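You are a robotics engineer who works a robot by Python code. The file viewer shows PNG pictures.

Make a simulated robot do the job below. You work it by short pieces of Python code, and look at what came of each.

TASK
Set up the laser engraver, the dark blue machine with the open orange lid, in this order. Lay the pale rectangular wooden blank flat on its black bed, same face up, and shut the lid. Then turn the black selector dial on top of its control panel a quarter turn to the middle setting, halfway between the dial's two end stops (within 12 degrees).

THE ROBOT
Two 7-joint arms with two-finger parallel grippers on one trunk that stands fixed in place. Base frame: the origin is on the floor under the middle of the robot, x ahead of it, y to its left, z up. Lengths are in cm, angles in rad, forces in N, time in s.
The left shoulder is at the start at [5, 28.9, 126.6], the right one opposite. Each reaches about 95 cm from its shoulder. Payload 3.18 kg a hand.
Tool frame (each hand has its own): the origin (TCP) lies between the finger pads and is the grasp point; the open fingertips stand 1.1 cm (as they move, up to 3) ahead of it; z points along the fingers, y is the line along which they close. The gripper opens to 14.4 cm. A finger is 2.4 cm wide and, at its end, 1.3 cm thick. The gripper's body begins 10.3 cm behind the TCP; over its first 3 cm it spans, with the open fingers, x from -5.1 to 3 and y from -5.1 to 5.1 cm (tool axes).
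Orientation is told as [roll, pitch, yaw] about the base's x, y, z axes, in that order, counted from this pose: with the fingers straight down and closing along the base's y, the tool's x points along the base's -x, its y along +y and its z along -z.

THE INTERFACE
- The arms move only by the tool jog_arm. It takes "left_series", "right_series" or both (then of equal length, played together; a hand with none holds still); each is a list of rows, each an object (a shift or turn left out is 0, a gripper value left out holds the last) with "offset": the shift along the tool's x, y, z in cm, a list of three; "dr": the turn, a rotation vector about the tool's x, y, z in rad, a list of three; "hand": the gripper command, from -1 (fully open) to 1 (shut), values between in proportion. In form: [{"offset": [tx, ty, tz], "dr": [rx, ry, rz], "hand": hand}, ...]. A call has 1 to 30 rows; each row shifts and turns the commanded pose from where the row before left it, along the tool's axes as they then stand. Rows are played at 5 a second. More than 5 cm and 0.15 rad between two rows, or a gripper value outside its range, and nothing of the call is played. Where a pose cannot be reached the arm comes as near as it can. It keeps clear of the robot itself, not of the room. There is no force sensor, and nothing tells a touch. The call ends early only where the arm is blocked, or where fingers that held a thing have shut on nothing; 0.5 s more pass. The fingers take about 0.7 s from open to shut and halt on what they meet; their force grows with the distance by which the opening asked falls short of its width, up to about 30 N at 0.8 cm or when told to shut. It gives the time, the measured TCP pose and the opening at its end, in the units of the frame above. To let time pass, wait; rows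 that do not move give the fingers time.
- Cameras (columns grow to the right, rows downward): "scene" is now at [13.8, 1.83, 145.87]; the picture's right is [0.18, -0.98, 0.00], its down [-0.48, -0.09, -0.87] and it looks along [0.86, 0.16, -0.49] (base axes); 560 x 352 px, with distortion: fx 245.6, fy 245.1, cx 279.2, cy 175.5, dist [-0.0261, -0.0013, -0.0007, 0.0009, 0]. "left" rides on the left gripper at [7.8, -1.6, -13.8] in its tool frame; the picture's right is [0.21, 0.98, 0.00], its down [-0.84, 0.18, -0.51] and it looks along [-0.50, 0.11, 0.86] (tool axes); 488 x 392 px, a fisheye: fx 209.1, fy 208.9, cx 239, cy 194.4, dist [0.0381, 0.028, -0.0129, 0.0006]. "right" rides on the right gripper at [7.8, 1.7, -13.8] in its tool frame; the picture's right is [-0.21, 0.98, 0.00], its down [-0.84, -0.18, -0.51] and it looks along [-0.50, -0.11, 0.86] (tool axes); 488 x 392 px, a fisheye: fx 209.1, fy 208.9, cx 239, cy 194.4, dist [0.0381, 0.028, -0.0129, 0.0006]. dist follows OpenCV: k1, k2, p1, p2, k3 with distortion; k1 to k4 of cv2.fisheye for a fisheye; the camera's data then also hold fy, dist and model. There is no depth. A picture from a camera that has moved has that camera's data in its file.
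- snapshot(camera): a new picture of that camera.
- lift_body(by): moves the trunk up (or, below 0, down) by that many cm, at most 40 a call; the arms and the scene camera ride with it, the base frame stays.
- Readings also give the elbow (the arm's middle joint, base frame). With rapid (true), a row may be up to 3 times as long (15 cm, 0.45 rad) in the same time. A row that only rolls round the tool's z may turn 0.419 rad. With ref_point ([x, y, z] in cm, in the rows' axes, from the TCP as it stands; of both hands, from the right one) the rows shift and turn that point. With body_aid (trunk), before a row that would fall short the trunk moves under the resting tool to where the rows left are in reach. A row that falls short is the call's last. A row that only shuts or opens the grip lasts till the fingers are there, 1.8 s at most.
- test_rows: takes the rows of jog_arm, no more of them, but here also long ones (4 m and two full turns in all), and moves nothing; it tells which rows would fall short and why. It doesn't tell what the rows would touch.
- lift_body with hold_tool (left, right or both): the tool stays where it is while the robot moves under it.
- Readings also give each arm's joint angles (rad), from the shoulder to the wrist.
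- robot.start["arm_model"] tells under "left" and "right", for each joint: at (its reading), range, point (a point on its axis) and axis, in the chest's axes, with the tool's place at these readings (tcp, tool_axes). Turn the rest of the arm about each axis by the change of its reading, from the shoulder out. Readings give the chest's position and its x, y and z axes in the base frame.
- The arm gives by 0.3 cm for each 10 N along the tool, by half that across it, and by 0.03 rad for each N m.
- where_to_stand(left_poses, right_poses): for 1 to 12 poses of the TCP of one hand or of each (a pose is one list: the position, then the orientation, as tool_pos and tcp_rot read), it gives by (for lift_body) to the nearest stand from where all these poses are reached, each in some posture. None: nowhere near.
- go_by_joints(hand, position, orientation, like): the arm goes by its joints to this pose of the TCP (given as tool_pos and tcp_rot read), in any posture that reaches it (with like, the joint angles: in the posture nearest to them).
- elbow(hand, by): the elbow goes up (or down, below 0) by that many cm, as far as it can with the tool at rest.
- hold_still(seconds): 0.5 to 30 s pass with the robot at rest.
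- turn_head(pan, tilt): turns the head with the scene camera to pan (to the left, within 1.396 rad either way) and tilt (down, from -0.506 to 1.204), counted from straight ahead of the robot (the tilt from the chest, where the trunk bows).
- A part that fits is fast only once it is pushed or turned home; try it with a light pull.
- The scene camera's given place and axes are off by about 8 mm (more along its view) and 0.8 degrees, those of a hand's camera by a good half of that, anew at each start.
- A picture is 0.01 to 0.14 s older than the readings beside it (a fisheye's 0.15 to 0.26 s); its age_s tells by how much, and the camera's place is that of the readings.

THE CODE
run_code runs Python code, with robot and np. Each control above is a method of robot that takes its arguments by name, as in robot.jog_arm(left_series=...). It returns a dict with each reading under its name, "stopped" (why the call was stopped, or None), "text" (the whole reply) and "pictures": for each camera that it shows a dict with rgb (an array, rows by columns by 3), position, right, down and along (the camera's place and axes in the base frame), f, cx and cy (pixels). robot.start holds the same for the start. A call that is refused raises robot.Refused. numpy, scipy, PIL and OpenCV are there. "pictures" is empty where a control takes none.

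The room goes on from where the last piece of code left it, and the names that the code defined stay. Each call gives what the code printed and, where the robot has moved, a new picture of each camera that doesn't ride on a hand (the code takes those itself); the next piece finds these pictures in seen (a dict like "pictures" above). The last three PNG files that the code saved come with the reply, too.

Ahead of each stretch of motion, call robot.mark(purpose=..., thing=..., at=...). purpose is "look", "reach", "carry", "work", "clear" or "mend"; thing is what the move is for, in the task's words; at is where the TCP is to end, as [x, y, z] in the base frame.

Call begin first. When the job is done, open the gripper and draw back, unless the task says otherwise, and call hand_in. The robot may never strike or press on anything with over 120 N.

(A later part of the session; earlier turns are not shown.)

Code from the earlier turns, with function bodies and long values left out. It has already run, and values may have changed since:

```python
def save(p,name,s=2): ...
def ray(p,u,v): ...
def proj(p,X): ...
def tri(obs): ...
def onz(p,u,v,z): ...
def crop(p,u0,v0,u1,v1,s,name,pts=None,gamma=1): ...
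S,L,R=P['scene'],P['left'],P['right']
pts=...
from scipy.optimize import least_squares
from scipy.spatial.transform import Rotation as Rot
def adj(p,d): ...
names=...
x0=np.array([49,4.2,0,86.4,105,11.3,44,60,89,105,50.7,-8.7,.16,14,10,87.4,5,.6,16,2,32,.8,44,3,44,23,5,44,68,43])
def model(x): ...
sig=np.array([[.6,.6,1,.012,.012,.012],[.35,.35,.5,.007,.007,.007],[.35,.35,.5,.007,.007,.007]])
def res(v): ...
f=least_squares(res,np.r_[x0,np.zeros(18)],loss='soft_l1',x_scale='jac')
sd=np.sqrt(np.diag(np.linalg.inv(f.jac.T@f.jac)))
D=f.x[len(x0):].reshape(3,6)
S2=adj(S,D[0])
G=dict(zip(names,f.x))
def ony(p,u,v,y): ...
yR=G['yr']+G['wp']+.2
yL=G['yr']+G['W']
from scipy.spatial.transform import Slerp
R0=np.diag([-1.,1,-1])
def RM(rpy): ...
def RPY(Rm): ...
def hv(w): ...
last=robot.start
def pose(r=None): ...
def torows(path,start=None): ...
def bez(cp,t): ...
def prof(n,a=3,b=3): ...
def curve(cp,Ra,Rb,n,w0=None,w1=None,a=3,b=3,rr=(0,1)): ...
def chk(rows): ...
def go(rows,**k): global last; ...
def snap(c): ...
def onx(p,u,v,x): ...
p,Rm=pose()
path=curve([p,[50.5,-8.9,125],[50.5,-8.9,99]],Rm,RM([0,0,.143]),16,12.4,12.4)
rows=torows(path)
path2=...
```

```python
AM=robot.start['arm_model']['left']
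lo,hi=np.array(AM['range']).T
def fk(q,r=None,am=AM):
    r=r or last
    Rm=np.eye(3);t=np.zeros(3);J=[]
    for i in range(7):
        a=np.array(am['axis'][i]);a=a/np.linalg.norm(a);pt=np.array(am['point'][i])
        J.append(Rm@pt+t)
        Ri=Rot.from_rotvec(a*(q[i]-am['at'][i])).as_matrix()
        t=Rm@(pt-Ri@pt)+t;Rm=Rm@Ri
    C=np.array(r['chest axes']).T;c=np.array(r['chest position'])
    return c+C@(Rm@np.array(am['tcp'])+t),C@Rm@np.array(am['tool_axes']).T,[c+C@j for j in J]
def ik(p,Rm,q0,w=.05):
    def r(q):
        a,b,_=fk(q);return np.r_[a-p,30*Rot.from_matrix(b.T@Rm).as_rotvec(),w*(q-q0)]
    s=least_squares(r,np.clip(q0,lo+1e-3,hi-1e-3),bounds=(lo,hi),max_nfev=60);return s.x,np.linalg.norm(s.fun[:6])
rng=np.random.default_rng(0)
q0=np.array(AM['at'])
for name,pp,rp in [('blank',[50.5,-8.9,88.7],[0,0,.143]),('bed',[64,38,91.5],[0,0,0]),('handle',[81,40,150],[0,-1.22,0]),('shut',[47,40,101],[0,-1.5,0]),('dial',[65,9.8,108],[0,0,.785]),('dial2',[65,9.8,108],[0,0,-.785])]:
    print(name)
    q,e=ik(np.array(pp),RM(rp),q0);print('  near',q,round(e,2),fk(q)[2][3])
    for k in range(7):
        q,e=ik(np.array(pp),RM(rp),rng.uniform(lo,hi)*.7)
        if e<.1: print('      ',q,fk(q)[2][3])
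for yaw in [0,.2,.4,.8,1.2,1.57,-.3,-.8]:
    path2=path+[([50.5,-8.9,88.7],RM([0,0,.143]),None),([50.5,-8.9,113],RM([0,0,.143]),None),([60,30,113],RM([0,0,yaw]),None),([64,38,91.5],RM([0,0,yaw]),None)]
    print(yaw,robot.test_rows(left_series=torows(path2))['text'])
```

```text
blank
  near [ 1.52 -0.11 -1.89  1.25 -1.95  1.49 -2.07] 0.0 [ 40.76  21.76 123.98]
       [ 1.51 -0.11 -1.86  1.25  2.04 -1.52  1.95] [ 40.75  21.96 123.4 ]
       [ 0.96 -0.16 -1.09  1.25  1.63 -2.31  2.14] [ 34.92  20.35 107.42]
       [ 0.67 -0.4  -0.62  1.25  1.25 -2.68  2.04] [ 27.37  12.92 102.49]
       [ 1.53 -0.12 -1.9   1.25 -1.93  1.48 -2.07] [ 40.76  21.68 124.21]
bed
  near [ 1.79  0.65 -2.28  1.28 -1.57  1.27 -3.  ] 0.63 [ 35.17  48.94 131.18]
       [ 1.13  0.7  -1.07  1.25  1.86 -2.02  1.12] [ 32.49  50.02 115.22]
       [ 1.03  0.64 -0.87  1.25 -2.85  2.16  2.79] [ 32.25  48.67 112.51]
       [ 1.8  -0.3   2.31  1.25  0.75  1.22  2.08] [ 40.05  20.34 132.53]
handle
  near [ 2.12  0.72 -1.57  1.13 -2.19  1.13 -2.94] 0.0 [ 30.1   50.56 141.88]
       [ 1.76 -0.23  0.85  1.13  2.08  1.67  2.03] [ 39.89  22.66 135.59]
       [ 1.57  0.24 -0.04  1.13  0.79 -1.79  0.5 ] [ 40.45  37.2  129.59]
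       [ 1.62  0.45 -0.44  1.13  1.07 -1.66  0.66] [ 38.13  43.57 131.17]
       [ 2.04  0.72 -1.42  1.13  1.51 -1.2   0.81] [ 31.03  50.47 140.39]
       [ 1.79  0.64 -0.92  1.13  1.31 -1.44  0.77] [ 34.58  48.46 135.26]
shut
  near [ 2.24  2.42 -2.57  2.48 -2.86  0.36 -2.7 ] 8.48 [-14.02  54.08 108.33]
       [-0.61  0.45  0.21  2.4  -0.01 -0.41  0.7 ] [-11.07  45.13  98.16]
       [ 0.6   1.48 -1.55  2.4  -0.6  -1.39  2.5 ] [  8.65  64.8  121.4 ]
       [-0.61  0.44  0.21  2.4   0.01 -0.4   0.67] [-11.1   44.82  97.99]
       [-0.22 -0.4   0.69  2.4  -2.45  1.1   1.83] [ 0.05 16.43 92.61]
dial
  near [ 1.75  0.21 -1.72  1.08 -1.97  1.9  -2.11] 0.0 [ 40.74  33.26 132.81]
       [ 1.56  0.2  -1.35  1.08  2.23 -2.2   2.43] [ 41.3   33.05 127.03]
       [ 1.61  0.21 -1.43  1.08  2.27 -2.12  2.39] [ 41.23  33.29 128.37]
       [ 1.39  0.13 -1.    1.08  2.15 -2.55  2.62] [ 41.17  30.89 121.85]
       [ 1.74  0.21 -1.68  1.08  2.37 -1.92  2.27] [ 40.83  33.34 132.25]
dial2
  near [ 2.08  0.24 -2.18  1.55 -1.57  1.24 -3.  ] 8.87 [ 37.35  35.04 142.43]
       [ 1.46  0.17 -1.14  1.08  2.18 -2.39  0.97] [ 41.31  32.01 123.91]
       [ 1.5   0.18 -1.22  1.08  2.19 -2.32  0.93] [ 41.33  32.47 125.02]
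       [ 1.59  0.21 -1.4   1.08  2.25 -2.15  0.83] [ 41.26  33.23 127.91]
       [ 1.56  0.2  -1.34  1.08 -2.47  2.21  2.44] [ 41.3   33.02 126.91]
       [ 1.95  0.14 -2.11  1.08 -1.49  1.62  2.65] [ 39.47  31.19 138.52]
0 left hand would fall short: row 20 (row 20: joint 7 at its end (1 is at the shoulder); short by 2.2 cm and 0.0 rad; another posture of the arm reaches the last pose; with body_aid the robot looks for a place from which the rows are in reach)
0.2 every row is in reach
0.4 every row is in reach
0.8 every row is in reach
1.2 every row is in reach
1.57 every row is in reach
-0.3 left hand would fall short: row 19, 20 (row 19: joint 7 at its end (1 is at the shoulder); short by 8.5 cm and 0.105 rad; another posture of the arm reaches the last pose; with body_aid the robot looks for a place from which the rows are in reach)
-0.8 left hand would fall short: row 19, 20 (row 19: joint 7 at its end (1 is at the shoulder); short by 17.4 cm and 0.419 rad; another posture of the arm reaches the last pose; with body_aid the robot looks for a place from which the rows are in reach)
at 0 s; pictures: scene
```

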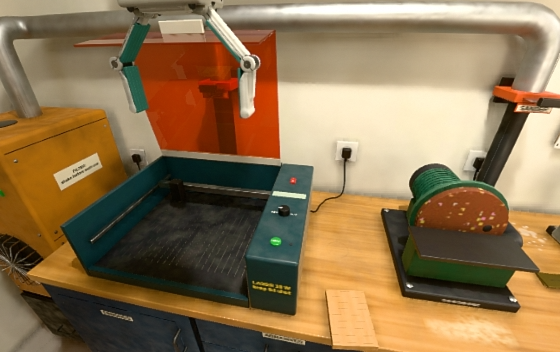

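```python
def RL(down):  # fingers forward, pitched down by deg, camera on top
    return Rot.from_euler('y',-np.radians(90-down)).as_matrix()@RM([0,0,np.pi])
print(RL(15), onx(S2,159,26,81.4),onx(S2,203,26,81.4))
H=np.array([92.4,40,105.3])
def arc(a,r=45.4): return H+r*np.array([-np.cos(np.radians(a)),0,np.sin(np.radians(a))])
for endp in [0,-15,-30]:
    seq=[([50.5,-8.9,115],RM([0,0,.143]),None),([50.5,-8.9,89],RM([0,0,.143]),None),([50.5,-8.9,113],RM([0,0,.143]),None),([60,34,113],RM([0,0,1.3]),None),([66,39,92],RM([0,0,1.57]),None),
     ([55,39,115],Rot.from_euler('y',-.4).as_matrix()@RM([0,0,2.2]),None),([62,40,148],RL(20),None),([80.7,40,149.8],RL(15),None)]
    for u in np.linspace(0,1,7)[1:]:
        seq.append((arc(76.4-81*u)-[1,0,0],RL(15+(endp-15)*u),None))
    seq+=[([41,40,104],RL(5),None),([52,22,122],RL(50),None),([65,9.8,115],RM([0,0,2.4]),None),([65,9.8,108],RM([0,0,2.4]),None),([65,9.8,108],RM([0,0,.8]),None)]
    try: print(endp,robot.test_rows(left_series=torows(seq))['text'])
    except Exception as e: print(e)
    q=q0.copy()
    if endp==-15:
      for pp,Rq,_ in seq:
        q,e=ik(np.array(pp),Rq,q);print(np.array(pp),q,round(e,2),fk(q)[2][3])
```

```text
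[[ 0.26 -0.    0.97]
 [-0.   -1.    0.  ]
 [ 0.97 -0.   -0.26]] [ 81.4   46.56 149.02] [ 81.4   33.97 148.77]
0 left hand would fall short: row 11, 12, 13, 14, 15, 16 (row 11: joint 5 at its end (1 is at the shoulder); short by 1.3 cm and 0.017 rad; another posture of the arm reaches the last pose; with body_aid the robot looks for a place from which the rows are in reach)
-15 left hand would fall short: row 11, 12, 13, 14, 15, 16 (row 11: joint 5 at its end (1 is at the shoulder); short by 7.9 cm and 0.07 rad; another posture of the arm reaches the last pose; with body_aid the robot looks for a place from which the rows are in reach)
[ 50.5  -8.9 115. ] [ 1.9  -0.08 -1.63  1.24 -1.87  1.95 -2.32] 0.0 [ 39.19  22.82 138.06]
[50.5 -8.9 89. ] [ 1.46 -0.09 -1.79  1.25 -2.09  1.6  -2.11] 0.0 [ 40.68  22.41 121.95]
[ 50.5  -8.9 113. ] [ 1.86 -0.07 -1.63  1.26 -1.9   1.93 -2.29] 0.0 [ 39.65  23.02 136.68]
[ 60  34 113] [ 1.88  0.78 -1.74  1.46 -2.03  2.03 -1.85] 0.0 [ 31.83  52.27 134.74]
[66 39 92] [ 1.48  0.7  -1.69  1.13 -2.05  1.65 -1.64] 0.0 [ 34.71  49.87 123.52]
[ 55  39 115] [ 1.72  1.18 -1.42  2.   -2.28  1.87 -0.72] 0.0 [ 21.4   61.34 129.61]
[ 62  40 148] [ 1.85  1.08 -1.    1.89 -2.56  1.71  0.2 ] 0.0 [ 23.31  59.65 133.67]
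[ 80.7  40.  149.8] [ 1.78  0.72 -1.01  1.25 -2.61  1.3   0.1 ] 0.0 [ 33.15  50.79 134.39]
[ 70.72  40.   145.72] [ 1.63  1.01 -0.96  1.8  -2.71  1.35  0.36] 0.0 [ 26.33  58.34 129.68]
[ 61.85  40.   139.77] [ 1.46  1.3  -0.94  2.21 -2.82  1.27  0.67] 0.0 [ 17.38  63.2  127.06]
[ 54.62  40.   131.92] [ 2.94  1.74 -2.57  2.48 -2.86  1.06  0.79] 2.86 [  6.69  65.   121.79]
[ 49.43  40.   122.6 ] [ 2.71  2.3  -2.57  2.51 -2.86  0.64  0.44] 4.94 [ -2.3   56.99 104.53]
[ 46.55  40.   112.32] [ 2.42  2.57 -2.57  2.51 -2.74  0.26  0.27] 5.86 [-12.48  50.07 102.59]
[ 46.15  40.   101.66] [ 2.22  2.56 -2.57  2.4  -2.86 -0.06  0.53] 11.84 [-16.9   50.24 106.73]
[ 41  40 104] [ 2.17  2.57 -2.57  2.51 -2.76  0.23  0.3 ] 5.18 [-17.98  50.07 107.79]
[ 52  22 122] [ 2.47  0.79 -2.08  2.29 -2.12  1.42  1.08] 0.0 [ 23.4   52.8  147.15]
[ 65.    9.8 115. ] [ 1.98  0.15 -1.96  1.01 -1.65  1.85 -0.56] 0.0 [ 38.95  31.26 139.94]
[ 65.    9.8 108. ] [ 1.87  0.17 -1.96  1.08 -1.68  1.72 -0.45] 0.0 [ 40.05  32.29 136.38]
[ 65.    9.8 108. ] [ 1.89  0.17 -1.98  1.08 -1.65  1.71 -2.05] 0.0 [ 39.96  32.13 136.73]
-30 left hand would fall short: row 10, 11, 12, 13, 14, 15, 16 (row 10: joint 5 at its end (1 is at the shoulder); short by 1.3 cm and 0.035 rad; another posture of the arm reaches the last pose; with body_aid the robot looks for a place from which the rows are in reach)
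at 0 s; pictures: scene
```

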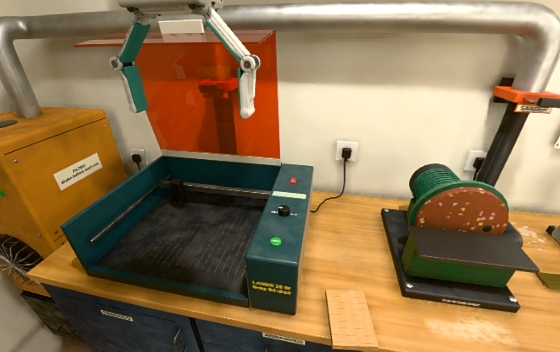

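```python
for prf in [[15,15,15,15,15,15],[10,5,10,15,20,25],[15,15,18,22,26,30],[15,20,25,30,35,40],[15,20,25,30,40,50]]:
    seq=[([50.5,-8.9,115],RM([0,0,.143]),None),([50.5,-8.9,89],RM([0,0,.143]),None),([50.5,-8.9,113],RM([0,0,.143]),None),([60,34,113],RM([0,0,1.3]),None),([66,39,92],RM([0,0,1.57]),None),
     ([55,39,115],Rot.from_euler('y',-.4).as_matrix()@RM([0,0,2.2]),None),([62,40,148],RL(20),None),([80.7,40,149.8],RL(15),None)]
    for u,pp in zip(np.linspace(0,1,7)[1:],prf):
        seq.append((arc(76.4-81*u)-[1,0,0],RL(pp),None))
    seq+=[([42,40,106],RL(prf[-1]+5),None),([52,22,122],RL(65),None),([65,9.8,115],RM([0,0,2.4]),None),([65,9.8,108],RM([0,0,2.4]),None),([65,9.8,108],RM([0,0,.8]),None)]
    try: print(prf,robot.test_rows(left_series=torows(seq))['text'])
    except Exception as e: print(e)
```

```text
[15, 15, 15, 15, 15, 15] left hand would fall short: row 12, 13, 14, 15, 16 (row 12: joint 4 at its end (1 is at the shoulder); short by 7.3 cm and 0.0 rad; another posture of the arm reaches the last pose; with body_aid the robot looks for a place from which the rows are in reach)
[10, 5, 10, 15, 20, 25] left hand would fall short: row 12, 13, 14, 15, 16 (row 12: joint 4, 5 at its end (1 is at the shoulder); short by 8.6 cm and 0.07 rad; another posture of the arm reaches the last pose; with body_aid the robot looks for a place from which the rows are in reach)
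[15, 15, 18, 22, 26, 30] left hand would fall short: row 12, 13, 14, 15, 16 (row 12: joint 4 at its end (1 is at the shoulder); short by 5.6 cm and 0.035 rad; another posture of the arm reaches the last pose; with body_aid the robot looks for a place from which the rows are in reach)
[15, 20, 25, 30, 35, 40] left hand would fall short: row 12, 13, 14, 15, 16 (row 12: joint 4 at its end (1 is at the shoulder); short by 2.0 cm and 0.017 rad; another posture of the arm reaches the last pose; with body_aid the robot looks for a place from which the rows are in reach)
[15, 20, 25, 30, 40, 50] left hand would fall short: row 12, 13, 14, 15, 16 (row 12: joint 4 at its end (1 is at the shoulder); short by 2.0 cm and 0.017 rad; another posture of the arm reaches the last pose; with body_aid the robot looks for a place from which the rows are in reach)
at 0 s; pictures: scene
```

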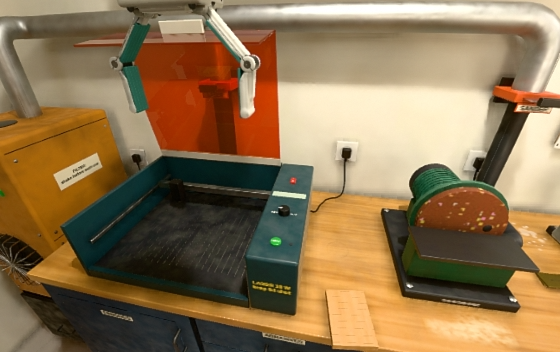

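```python
for prf in [[20,28,42,56,62,62],[22,32,45,58,68,75]]:
    seq=[([50.5,-8.9,115],RM([0,0,.143]),None),([50.5,-8.9,89],RM([0,0,.143]),None),([50.5,-8.9,113],RM([0,0,.143]),None),([60,34,113],RM([0,0,1.3]),None),([66,39,92],RM([0,0,1.57]),None),
     ([55,39,115],Rot.from_euler('y',-.4).as_matrix()@RM([0,0,2.2]),None),([62,40,148],RL(25),None),([80.7,40,149.8],RL(20),None)]
    for u,pp in zip(np.linspace(0,1,7)[1:],prf):
        seq.append((arc(76.4-81*u)-RL(pp)[:,2]*.7,RL(pp),None))
    seq+=[([44,40,110],RL(prf[-1]+5),None),([55,22,118],RL(80),None),([65,9.8,115],RM([0,0,2.4]),None),([65,9.8,108],RM([0,0,2.4]),None),([65,9.8,108],RM([0,0,.8]),None)]
    t=robot.test_rows(left_series=torows(seq))['text'];print(prf,t)
if 'every row' in t:
    p,Rm=pose()
    path=curve([p,[50.5,-8.9,125],[50.5,-8.9,96]],Rm,RM([0,0,.143]),17,12.4,12.4)
    robot.mark(purpose='reach',thing='wooden blank',at=[50.5,-8.9,89])
    go(torows(path))
    L1=snap('left');S1=snap('scene');save(L1,'left.png',2);save(S1,'scene.png',3)
```

```text
[20, 28, 42, 56, 62, 62] every row is in reach
[22, 32, 45, 58, 68, 75] every row is in reach
clock: 4.0
left_tool_pos: [50.54, -8.93, 96.04]
left_tcp_rot: [0.003, 0.0, 0.143]
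left_width: 12.39
left_joint angles: [1.59, -0.08, -1.761, 1.302, -2.002, 1.669, -2.129]
left_elbow: [40.93, 22.7, 126.58]
right_tool_pos: [33.95, -28.79, 131.13]
right_tcp_rot: [0.0, 0.0, 0.0]
right_width: 14.33
right_joint angles: [-0.225, 2.288, 0.888, 2.066, -1.363, 2.016, -2.868]
right_elbow: [12.64, -54.73, 151.38]
left joints allow a turn about the tool's z of: [0.873, -5.411]
trunk travel left (down, up): [-34.5, 2.4]
chest position: [3.0, -0.01, 126.87]
chest axes: [[1.0, 0.0, 0.0005], [0.0, 1.0, -0.0001], [-0.0005, 0.0001, 1.0]]
head pan, tilt: [0.185, 0.51]
at 4 s; pictures: scene, left.png, scene.png
```

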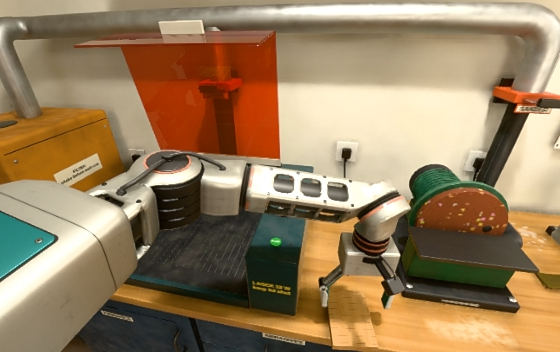

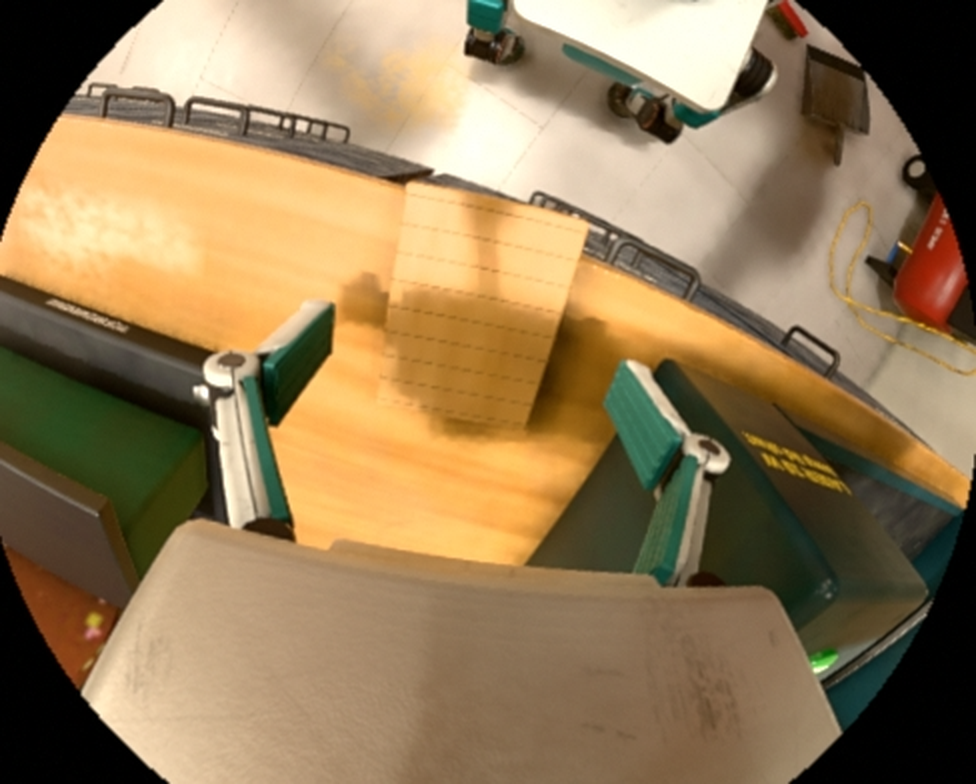

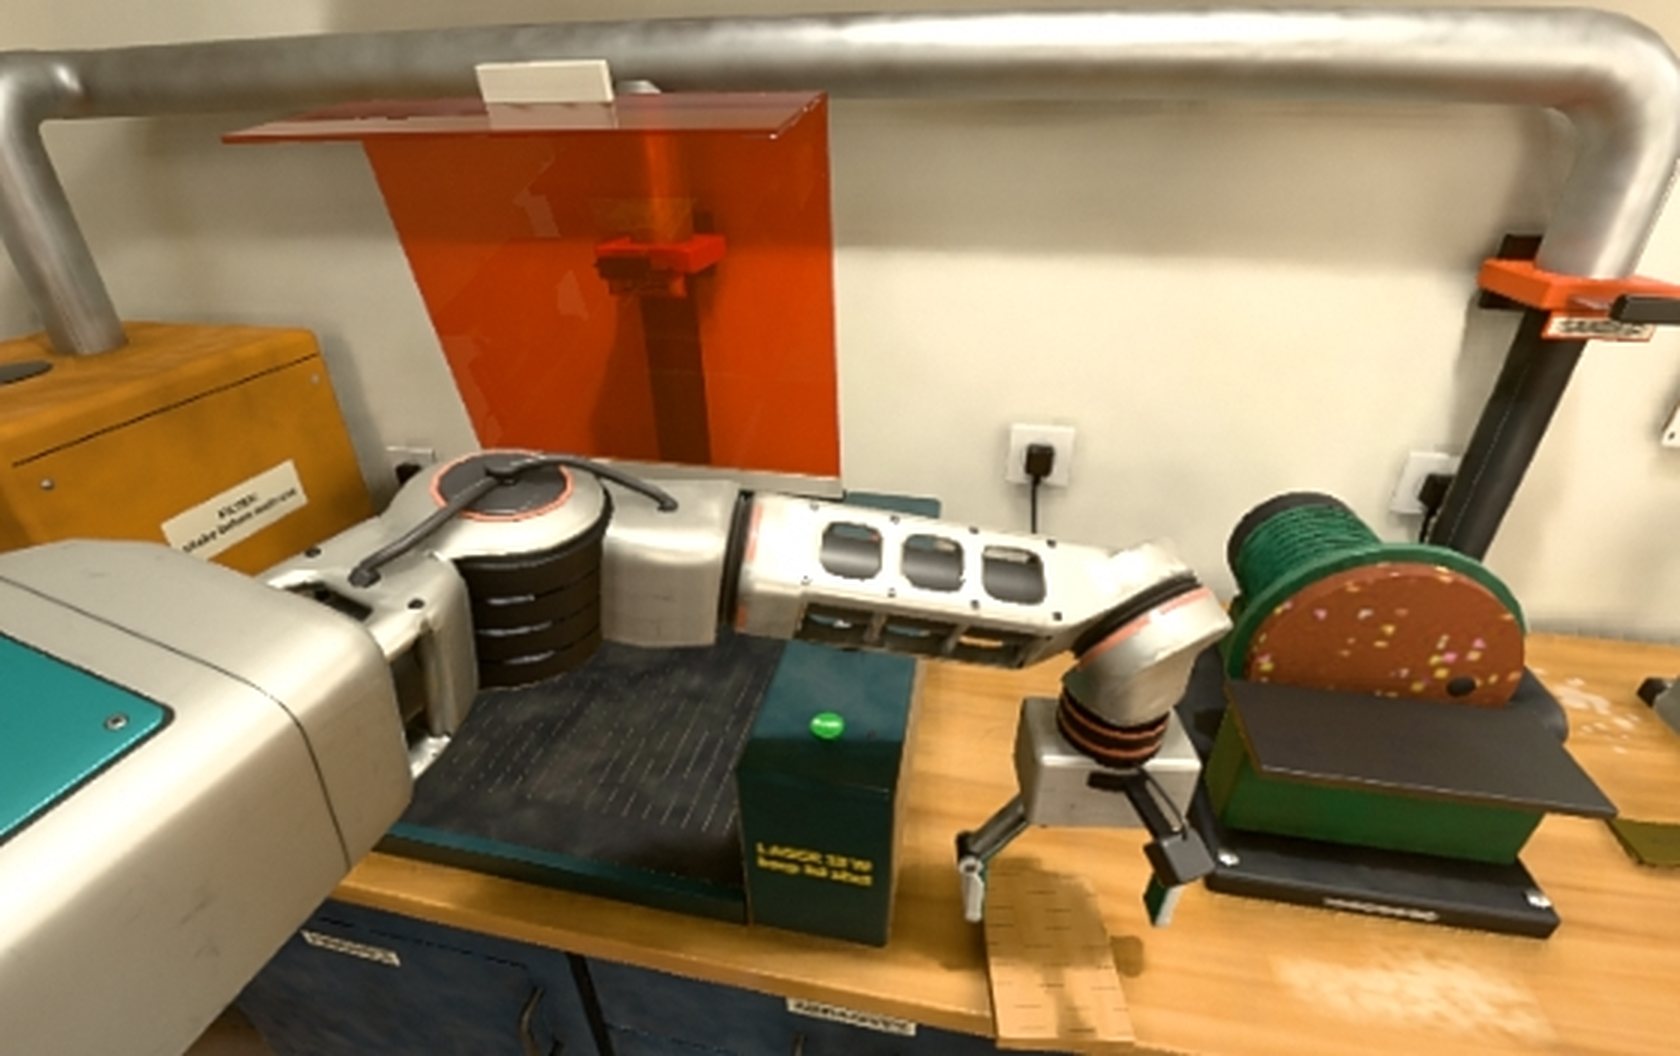

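```python
r1=last
crop(L1,120,75,350,255,5,'a.png')
crop(L1,300,160,488,350,6,'b.png',gamma=.6)
crop(L,90,130,380,280,4,'c.png')
```

```text
at 4 s; pictures: a.png, b.png, c.png
```

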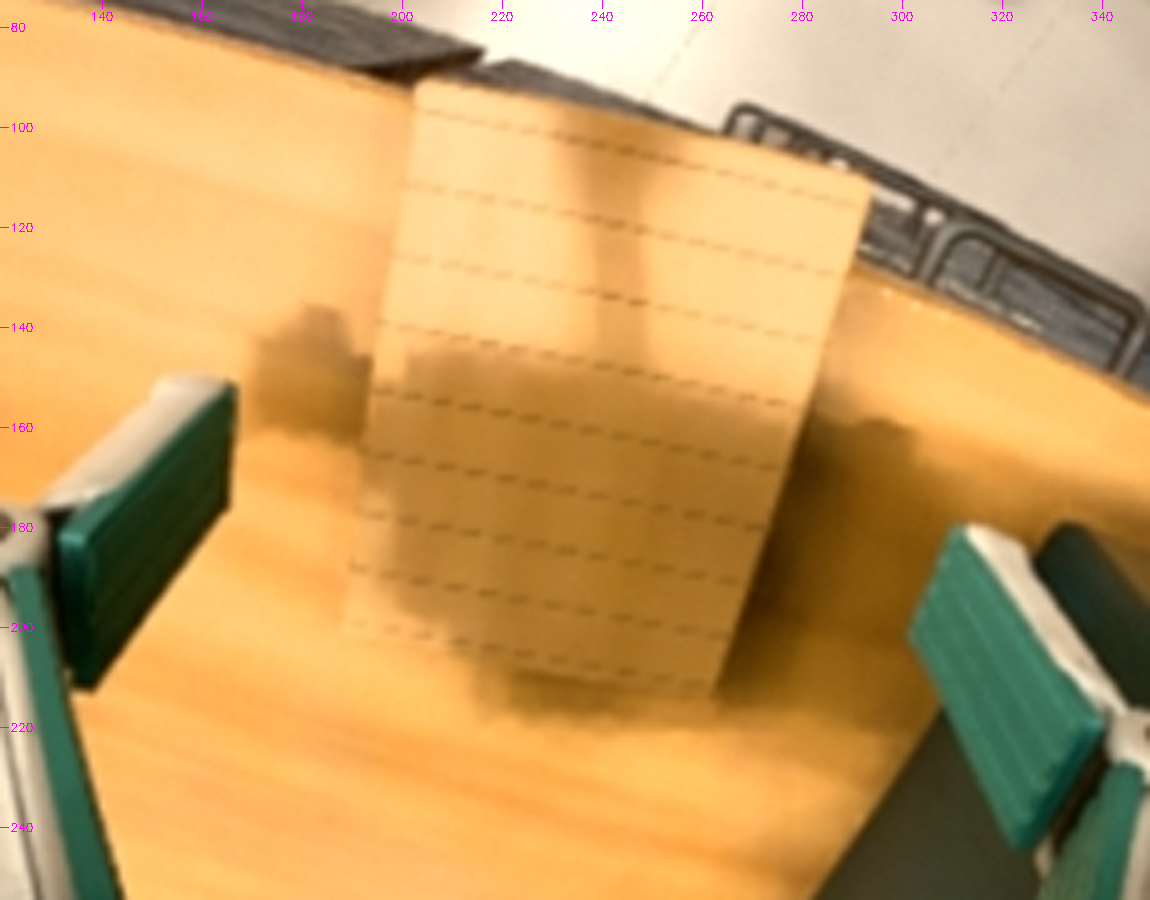

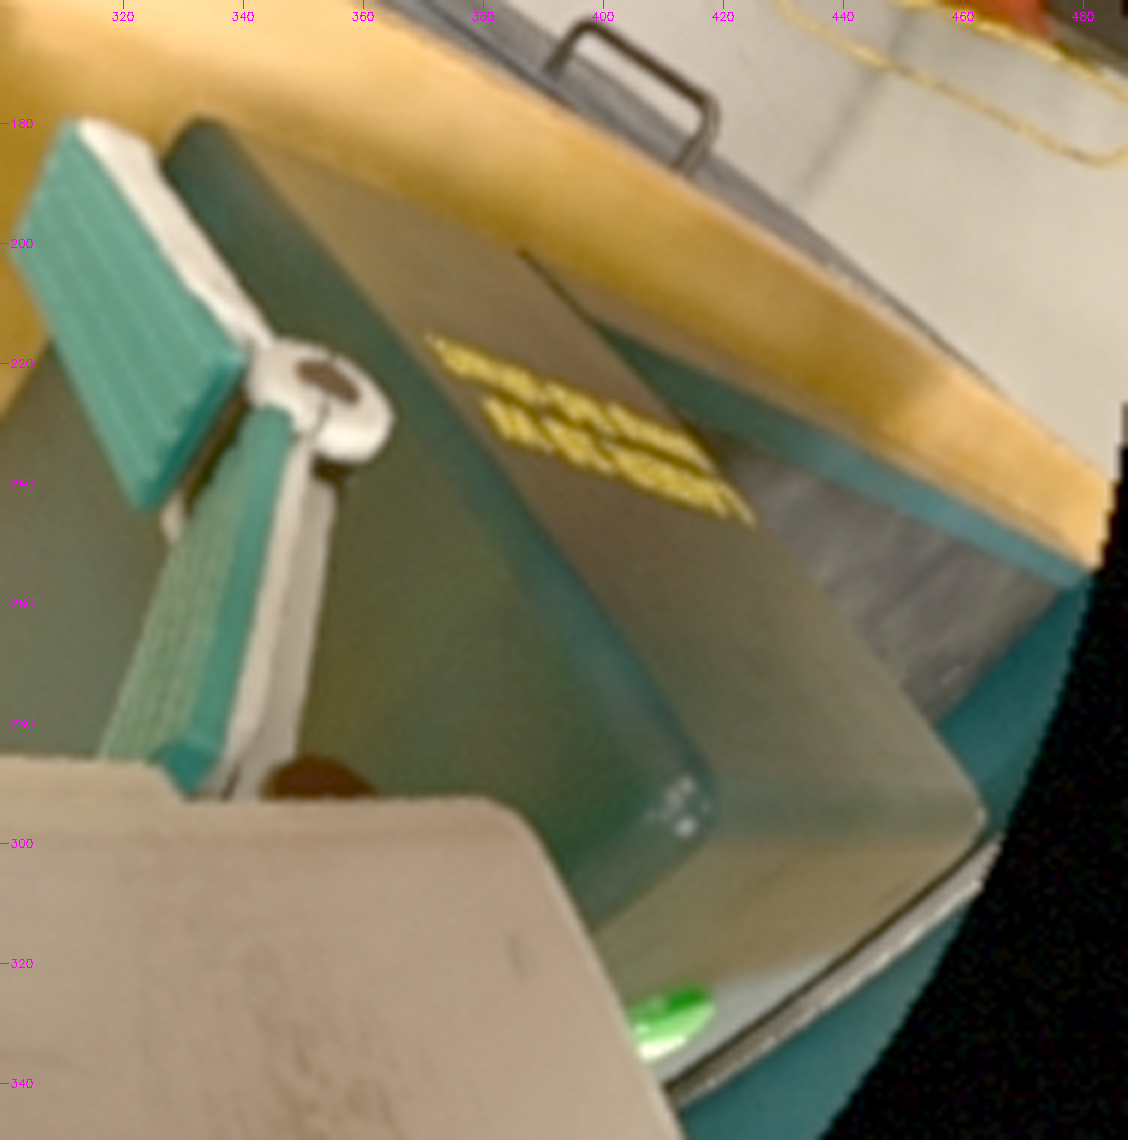

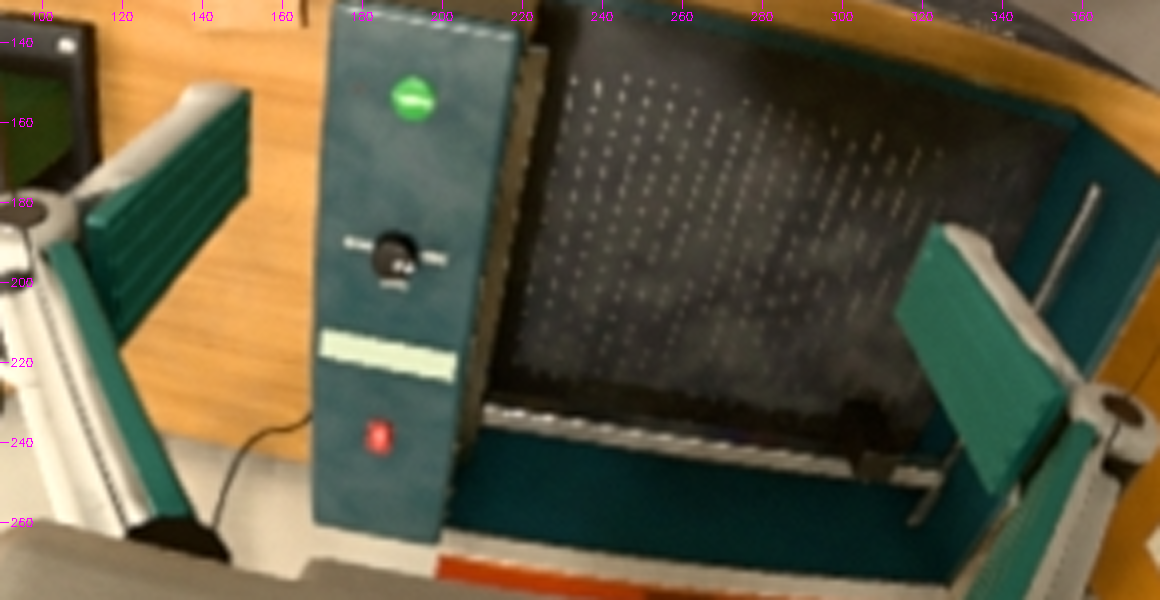

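```python
def T(r,v):
    p,Rm=pose(r);return p+Rm@np.array(v)
n0=len(x0)
def res2(v):
    d=v[n0:n0+18].reshape(3,6);C=[adj(p,k) for p,k in zip((S,L,R),d)]+[adj(L1,d[1]),adj(S1,d[0])];r=[]
    e1,hw=v[n0+18:n0+20]
    m=model(v[:n0])
    ex={0:(294.3,111),1:(203,90.3),2:(188,201),3:(262,215.3),8:(411,332),21:(481,254.5)}
    for j,(X,ob) in enumerate(m):
        sg=1.3 if j in(4,5,6,7,11,12,17,19) else .7
        for i,u,w in ob: r+=list((proj(C[i],X)[0]-[u,w])/sg)
        if j in ex: r+=list((proj(C[3],X)[0]-ex[j])/(.7 if j<4 else 1.5))
    for sx,sy,a,b in [(1,-1,(152,152),(167,151.3)),(-1,-1,(151.5,177.5),(165.3,176)),(1,1,(322.5,185.5),(310.3,179.5)),(-1,1,(313,206.5),(301.3,201.3))]:
        r+=list((proj(C[1],T(robot.start,[sx*hw,sy*7.195,1.1]))[0]-a)/1.)
        r+=list((proj(C[3],T(r1,[sx*hw,sy*6.195,e1]))[0]-b)/1.)
    for v3,uv in [([hw,7.195,1.1],(136.5,112)),([-hw,7.195,1.1],(147.5,107.5))]:
        r+=list((proj(C[0],T(robot.start,v3))[0]-uv)/1.2)
    return np.r_[r,(d/sig).ravel()]
f2=least_squares(res2,np.r_[f.x,1.8,1.2],loss='soft_l1',x_scale='jac')
sd=np.sqrt(np.diag(np.linalg.inv(f2.jac.T@f2.jac)))
for n,a,b in zip(names,f2.x,sd): print(n,round(a,3),round(b,2),end='; ')
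D=f2.x[n0:n0+18].reshape(3,6);print('\n',D[:,:3],np.degrees(D[:,3:]),f2.x[-2:]);print(f2.fun)
CAL={'scene':D[0],'left':D[1],'right':D[2]};G=dict(zip(names,f2.x))
S2=adj(S,D[0]);X=model(f2.x[:n0])[0][0];print(X,onx(S2,331.8,348.3,X[0]))
```

```text
x0 49.77 0.17; yr 4.188 0.15; yaw 0.0 0.0; zt 86.541 0.39; zp 104.789 0.27; wp 11.622 0.18; dp 45.793 0.53; W 60.849 0.41; zb 89.381 0.35; zw 105.14 0.38; bx 51.527 0.12; by -8.742 0.07; byaw 0.141 0.01; bl 13.862 0.14; bw 9.929 0.11; bz 87.412 0.29; gx 5.008 0.19; gz 0.616 0.28; dx 16.246 0.45; dz 1.612 0.5; rx 33.069 0.81; rz 0.684 0.66; lx 42.428 0.69; lz 3.842 0.48; lw 47.604 0.69; dpx 24.117 0.27; dpw 5.044 0.11; tx 46.143 0.39; ty 83.698 0.65; inx 42.671 0.56; 
 [[0.65 0.01 0.23]
 [0.01 0.53 0.03]
 [0.22 0.4  0.57]] [[ 0.05 -0.25  0.1 ]
 [-0.25  0.03  0.07]
 [-0.01  0.19  0.46]] [1.81 1.14]
[ 0.2   0.04  0.15  0.86 -0.03  1.22  0.38 -0.25  0.5   0.22 -0.46  0.02
  0.42  0.16  0.06 -0.03 -0.49 -0.16 -0.37 -0.24  0.06 -0.41  0.    0.2
 -0.09 -0.6   0.69  0.94 -0.31 -1.48 -0.16 -0.3  -0.71  0.08  0.03 -0.3
  0.09  0.06 -0.59 -0.58  0.67  0.62 -0.47  0.15  0.61  0.43  0.39  0.07
 -0.12 -0.86  0.46 -0.38 -0.18  0.39  0.36 -0.89 -0.23  0.06 -0.46  1.83
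 -0.03 -0.06  0.2  -0.02 -0.33 -0.05  0.37  0.05 -0.06  0.15 -0.41 -0.44
 -0.14  0.15  0.42  0.18 -1.91  0.24  0.02 -0.27  0.16  0.15 -1.14 -1.46
  0.64 -0.39  2.11 -0.05 -0.1   0.54  0.03  0.45 -0.26  0.2  -0.1   0.11
 -0.5  -0.02  0.3  -0.04  0.61  0.22 -0.44  0.39 -0.71 -0.03 -0.25  0.09
  1.18  0.55 -0.48 -0.1  -0.02 -0.43  0.34 -0.14  0.01  0.09 -0.38 -0.13
 -0.82  0.08  0.97  0.15 -0.84  0.02  0.88 -0.11 -0.53 -0.05  0.61 -0.05
 -0.74  0.01  0.4   0.59 -0.6  -0.1   0.17 -0.21  0.09  0.07  1.09  0.02
  0.23  0.08 -0.36  0.15  0.04  1.5   0.07 -0.63  0.07  0.17  0.63  1.14
  1.13 -0.02  0.47  1.14]
[43.97 -4.8  87.41] [43.97 -4.79 85.78]
at 4 s; pictures: none, as the robot has not moved
```

```python
p,Rm=pose();Rg=RM([0,0,.141]);tg=[51.5,-8.75,88.8]
robot.mark(purpose='reach',thing='wooden blank',at=tg)
path=curve([p,[51.5,-8.75,92],tg],Rm,Rg,5,12.4,11.6,a=1,b=2)+[(tg,Rg,8.6)]
go(torows(path));r2=last
L2=snap('left');save(L2,'left.png',2);crop(snap('scene'),290,230,430,352,7,'a.png')
```

```text
clock: 5.9
left_tool_pos: [51.26, -8.85, 88.75]
left_tcp_rot: [-0.004, 0.003, 0.144]
left_width: 10.01
left_joint angles: [1.471, -0.101, -1.822, 1.218, -2.039, 1.557, -2.122]
left_elbow: [40.6, 21.98, 122.48]
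right_tool_pos: [33.96, -28.8, 131.12]
right_tcp_rot: [0.0, 0.0, 0.0]
right_width: 14.33
right_joint angles: [-0.225, 2.288, 0.888, 2.066, -1.363, 2.016, -2.868]
right_elbow: [12.64, -54.73, 151.38]
left joints allow a turn about the tool's z of: [0.873, -5.411]
trunk travel left (down, up): [-34.5, 2.4]
chest position: [3.01, -0.02, 126.87]
chest axes: [[1.0, 0.0, 0.0004], [0.0, 1.0, 0.0], [-0.0004, 0.0, 1.0]]
head pan, tilt: [0.185, 0.51]
at 6 s; pictures: scene, left.png, a.png
```

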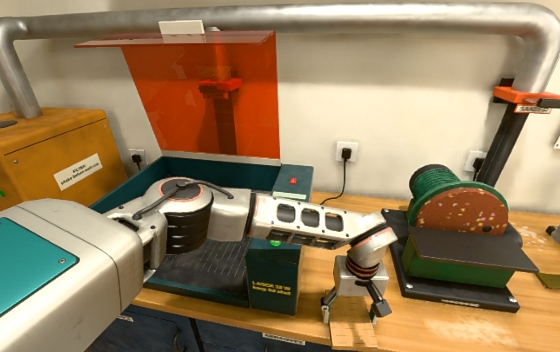

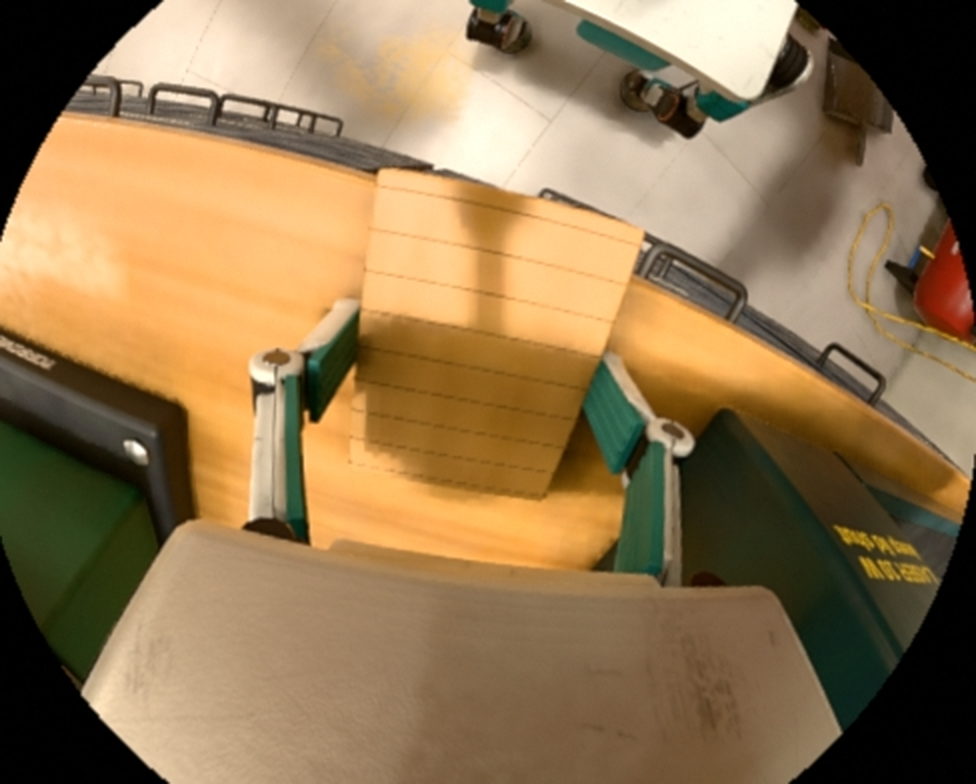

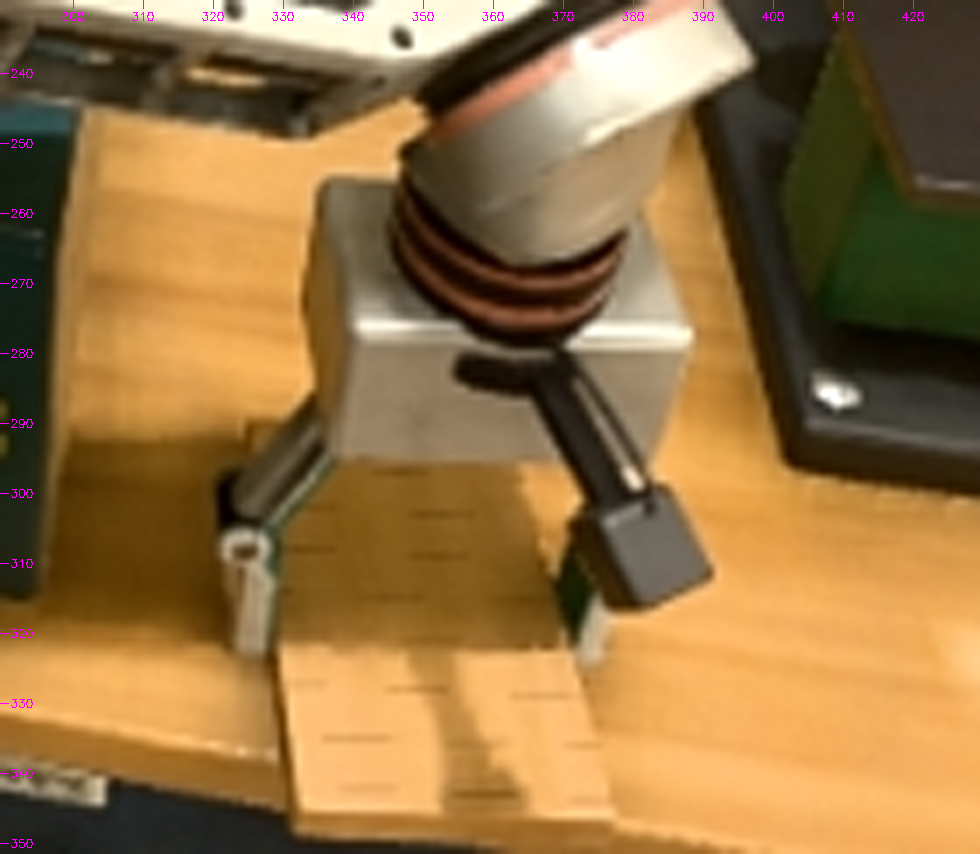

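```python
p,Rm=pose();Rb=RM([0,0,np.pi/2])
path=curve([p,p+[0,0,24],p+[0,0,36],[60,30,127],[67,39,112],[67,39,96]],Rm,Rb,27,a=4,b=4,rr=(.06,.95))
mc=99
for q,Rq,_ in path:
    for c in [(7,5),(7,-5),(-7,5),(-7,-5),(0,6.5),(0,-6.5)]:
        X=q+Rq@[c[0],c[1],2.6]
        mc=min(mc,np.linalg.norm(np.maximum(0,np.maximum(np.array([49.5,4,80])-X,X-[96,16,107]))))
print('clear',mc,'top',max(q[2] for q,_,_ in path))
rows=torows(path);chk(rows)
if mc>2.5 and 'every row' in robot.test_rows(left_series=rows)['text']:
    robot.mark(purpose='carry',thing='wooden blank',at=[67,39,92])
    go(rows);r3=last
    L3=snap('left');S3=snap('scene');save(L3,'left.png',2);save(S3,'scene.png',3)
```

```text
clear 1.9186500154998025 top 119.58063583880889
27 rows, max 3.7 0.07
every row is in reach
at 6 s; pictures: scene
```

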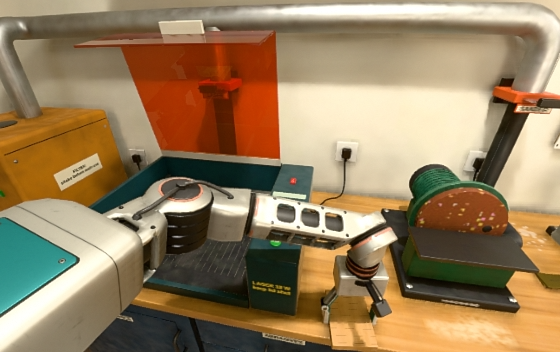

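```python
path=curve([p,p+[0,0,24],p+[0,-4,39],[60,30,126],[67,39,112],[67,39,96]],Rm,Rb,27,a=4,b=4,rr=(.12,.95))
mc=99
for q,Rq,_ in path:
    for c in [(7,5),(7,-5),(-7,5),(-7,-5),(0,6.5),(0,-6.5)]:
        X=q+Rq@[c[0],c[1],2.6]
        mc=min(mc,np.linalg.norm(np.maximum(0,np.maximum(np.array([49.5,4,80])-X,X-[96,16,107]))))
print('clear',mc,'top',max(q[2] for q,_,_ in path))
rows=torows(path)
if mc>2.5 and 'every row' in robot.test_rows(left_series=rows)['text']:
    robot.mark(purpose='carry',thing='wooden blank',at=[67,39,92])
    go(rows);r3=last
    L3=snap('left');S3=snap('scene');save(L3,'left.png',2);save(S3,'scene.png',3)
```

```text
clear 3.402020931861486 top 120.16895328133748
clock: 11.7
left_tool_pos: [67.31, 38.83, 96.27]
left_tcp_rot: [-0.007, -0.002, 1.571]
left_width: 10.01
left_joint angles: [1.585, 0.668, -1.773, 1.08, -1.981, 1.679, -1.677]
left_elbow: [35.71, 48.9, 126.75]
right_tool_pos: [33.97, -28.8, 131.13]
right_tcp_rot: [0.0, 0.0, 0.0]
right_width: 14.42
right_joint angles: [-0.223, 2.288, 0.888, 2.065, -1.363, 2.019, -2.871]
right_elbow: [12.67, -54.86, 151.09]
left joints allow a turn about the tool's z of: [1.222, -4.887]
trunk travel left (down, up): [-34.5, 2.4]
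chest position: [2.95, 0.03, 126.67]
chest axes: [[1.0, 0.0, 0.0004], [0.0, 1.0, 0.0], [-0.0004, 0.0, 1.0]]
head pan, tilt: [0.185, 0.51]
at 12 s; pictures: scene, left.png, scene.png
```

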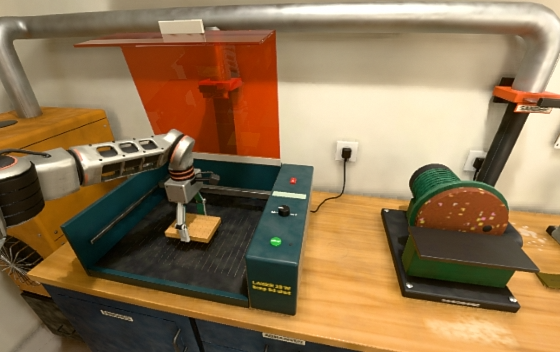

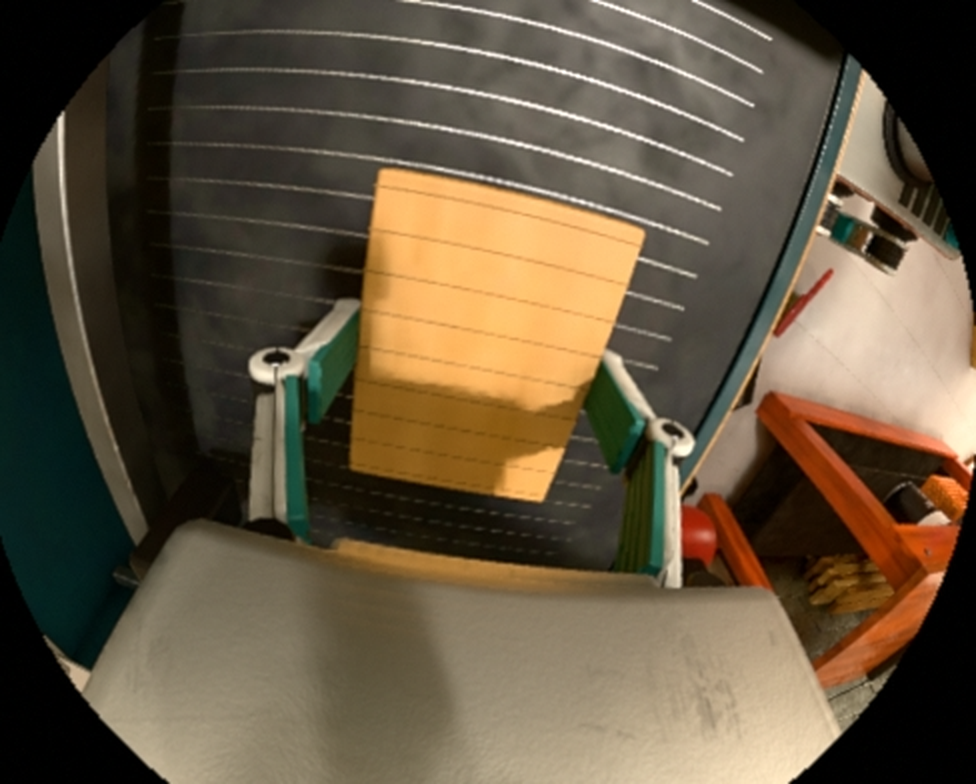

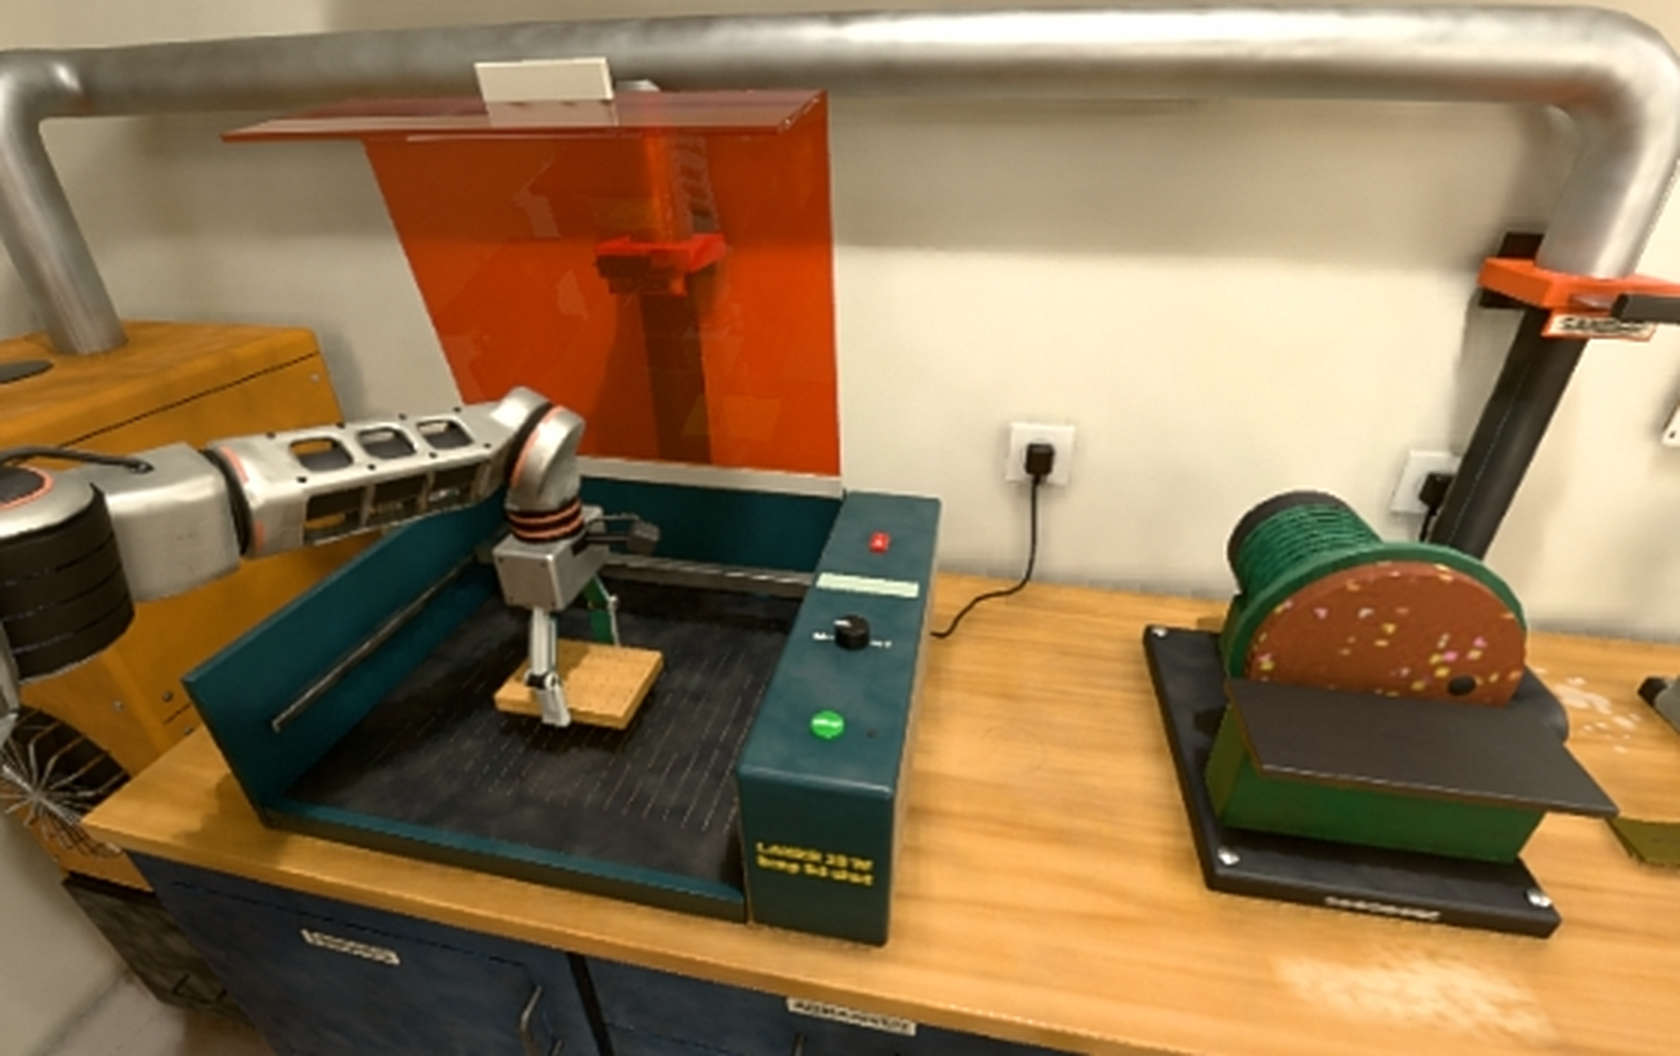

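```python
C3=adj(L3,CAL['left'])
crop(L3,320,10,450,260,4,'a.png',gamma=.7,pts=proj(C3,[[49.77,y,89.38] for y in (25,30,35,40,45)]))
for z in (89.4,89.9):
    print(z,np.array([onz(C3,u/2,v/2,z) for u,v in [(771,39),(762,72),(753,106),(743,140),(732,175),(721,209),(709,243),(696,276),(684,309),(670,339),(657,368)]]))
for uv in [(207.5,237),(220.5,217.3),(164.8,232.5)]: pass
bl=[T(r3,[sx*7-.2,sy*5,1.3]) for sx in(1,-1) for sy in (1,-1)]
crop(S3,150,200,240,260,12,'b.png',pts=proj(adj(S3,CAL['scene']),bl))
crop(L3,160,70,340,270,5,'c.png',pts=proj(C3,bl))
```

```text
89.4 [[56.18 20.61 89.4 ]
 [56.22 22.59 89.4 ]
 [56.2  24.54 89.4 ]
 [56.19 26.46 89.4 ]
 [56.19 28.42 89.4 ]
 [56.16 30.33 89.4 ]
 [56.15 32.27 89.4 ]
 [56.19 34.21 89.4 ]
 [56.12 36.2  89.4 ]
 [56.21 38.13 89.4 ]
 [56.24 40.08 89.4 ]]
89.9 [[56.48 20.88 89.9 ]
 [56.52 22.8  89.9 ]
 [56.5  24.7  89.9 ]
 [56.49 26.58 89.9 ]
 [56.49 28.5  89.9 ]
 [56.46 30.36 89.9 ]
 [56.46 32.25 89.9 ]
 [56.49 34.15 89.9 ]
 [56.42 36.09 89.9 ]
 [56.52 37.97 89.9 ]
 [56.54 39.87 89.9 ]]
at 12 s; pictures: a.png, b.png, c.png
```

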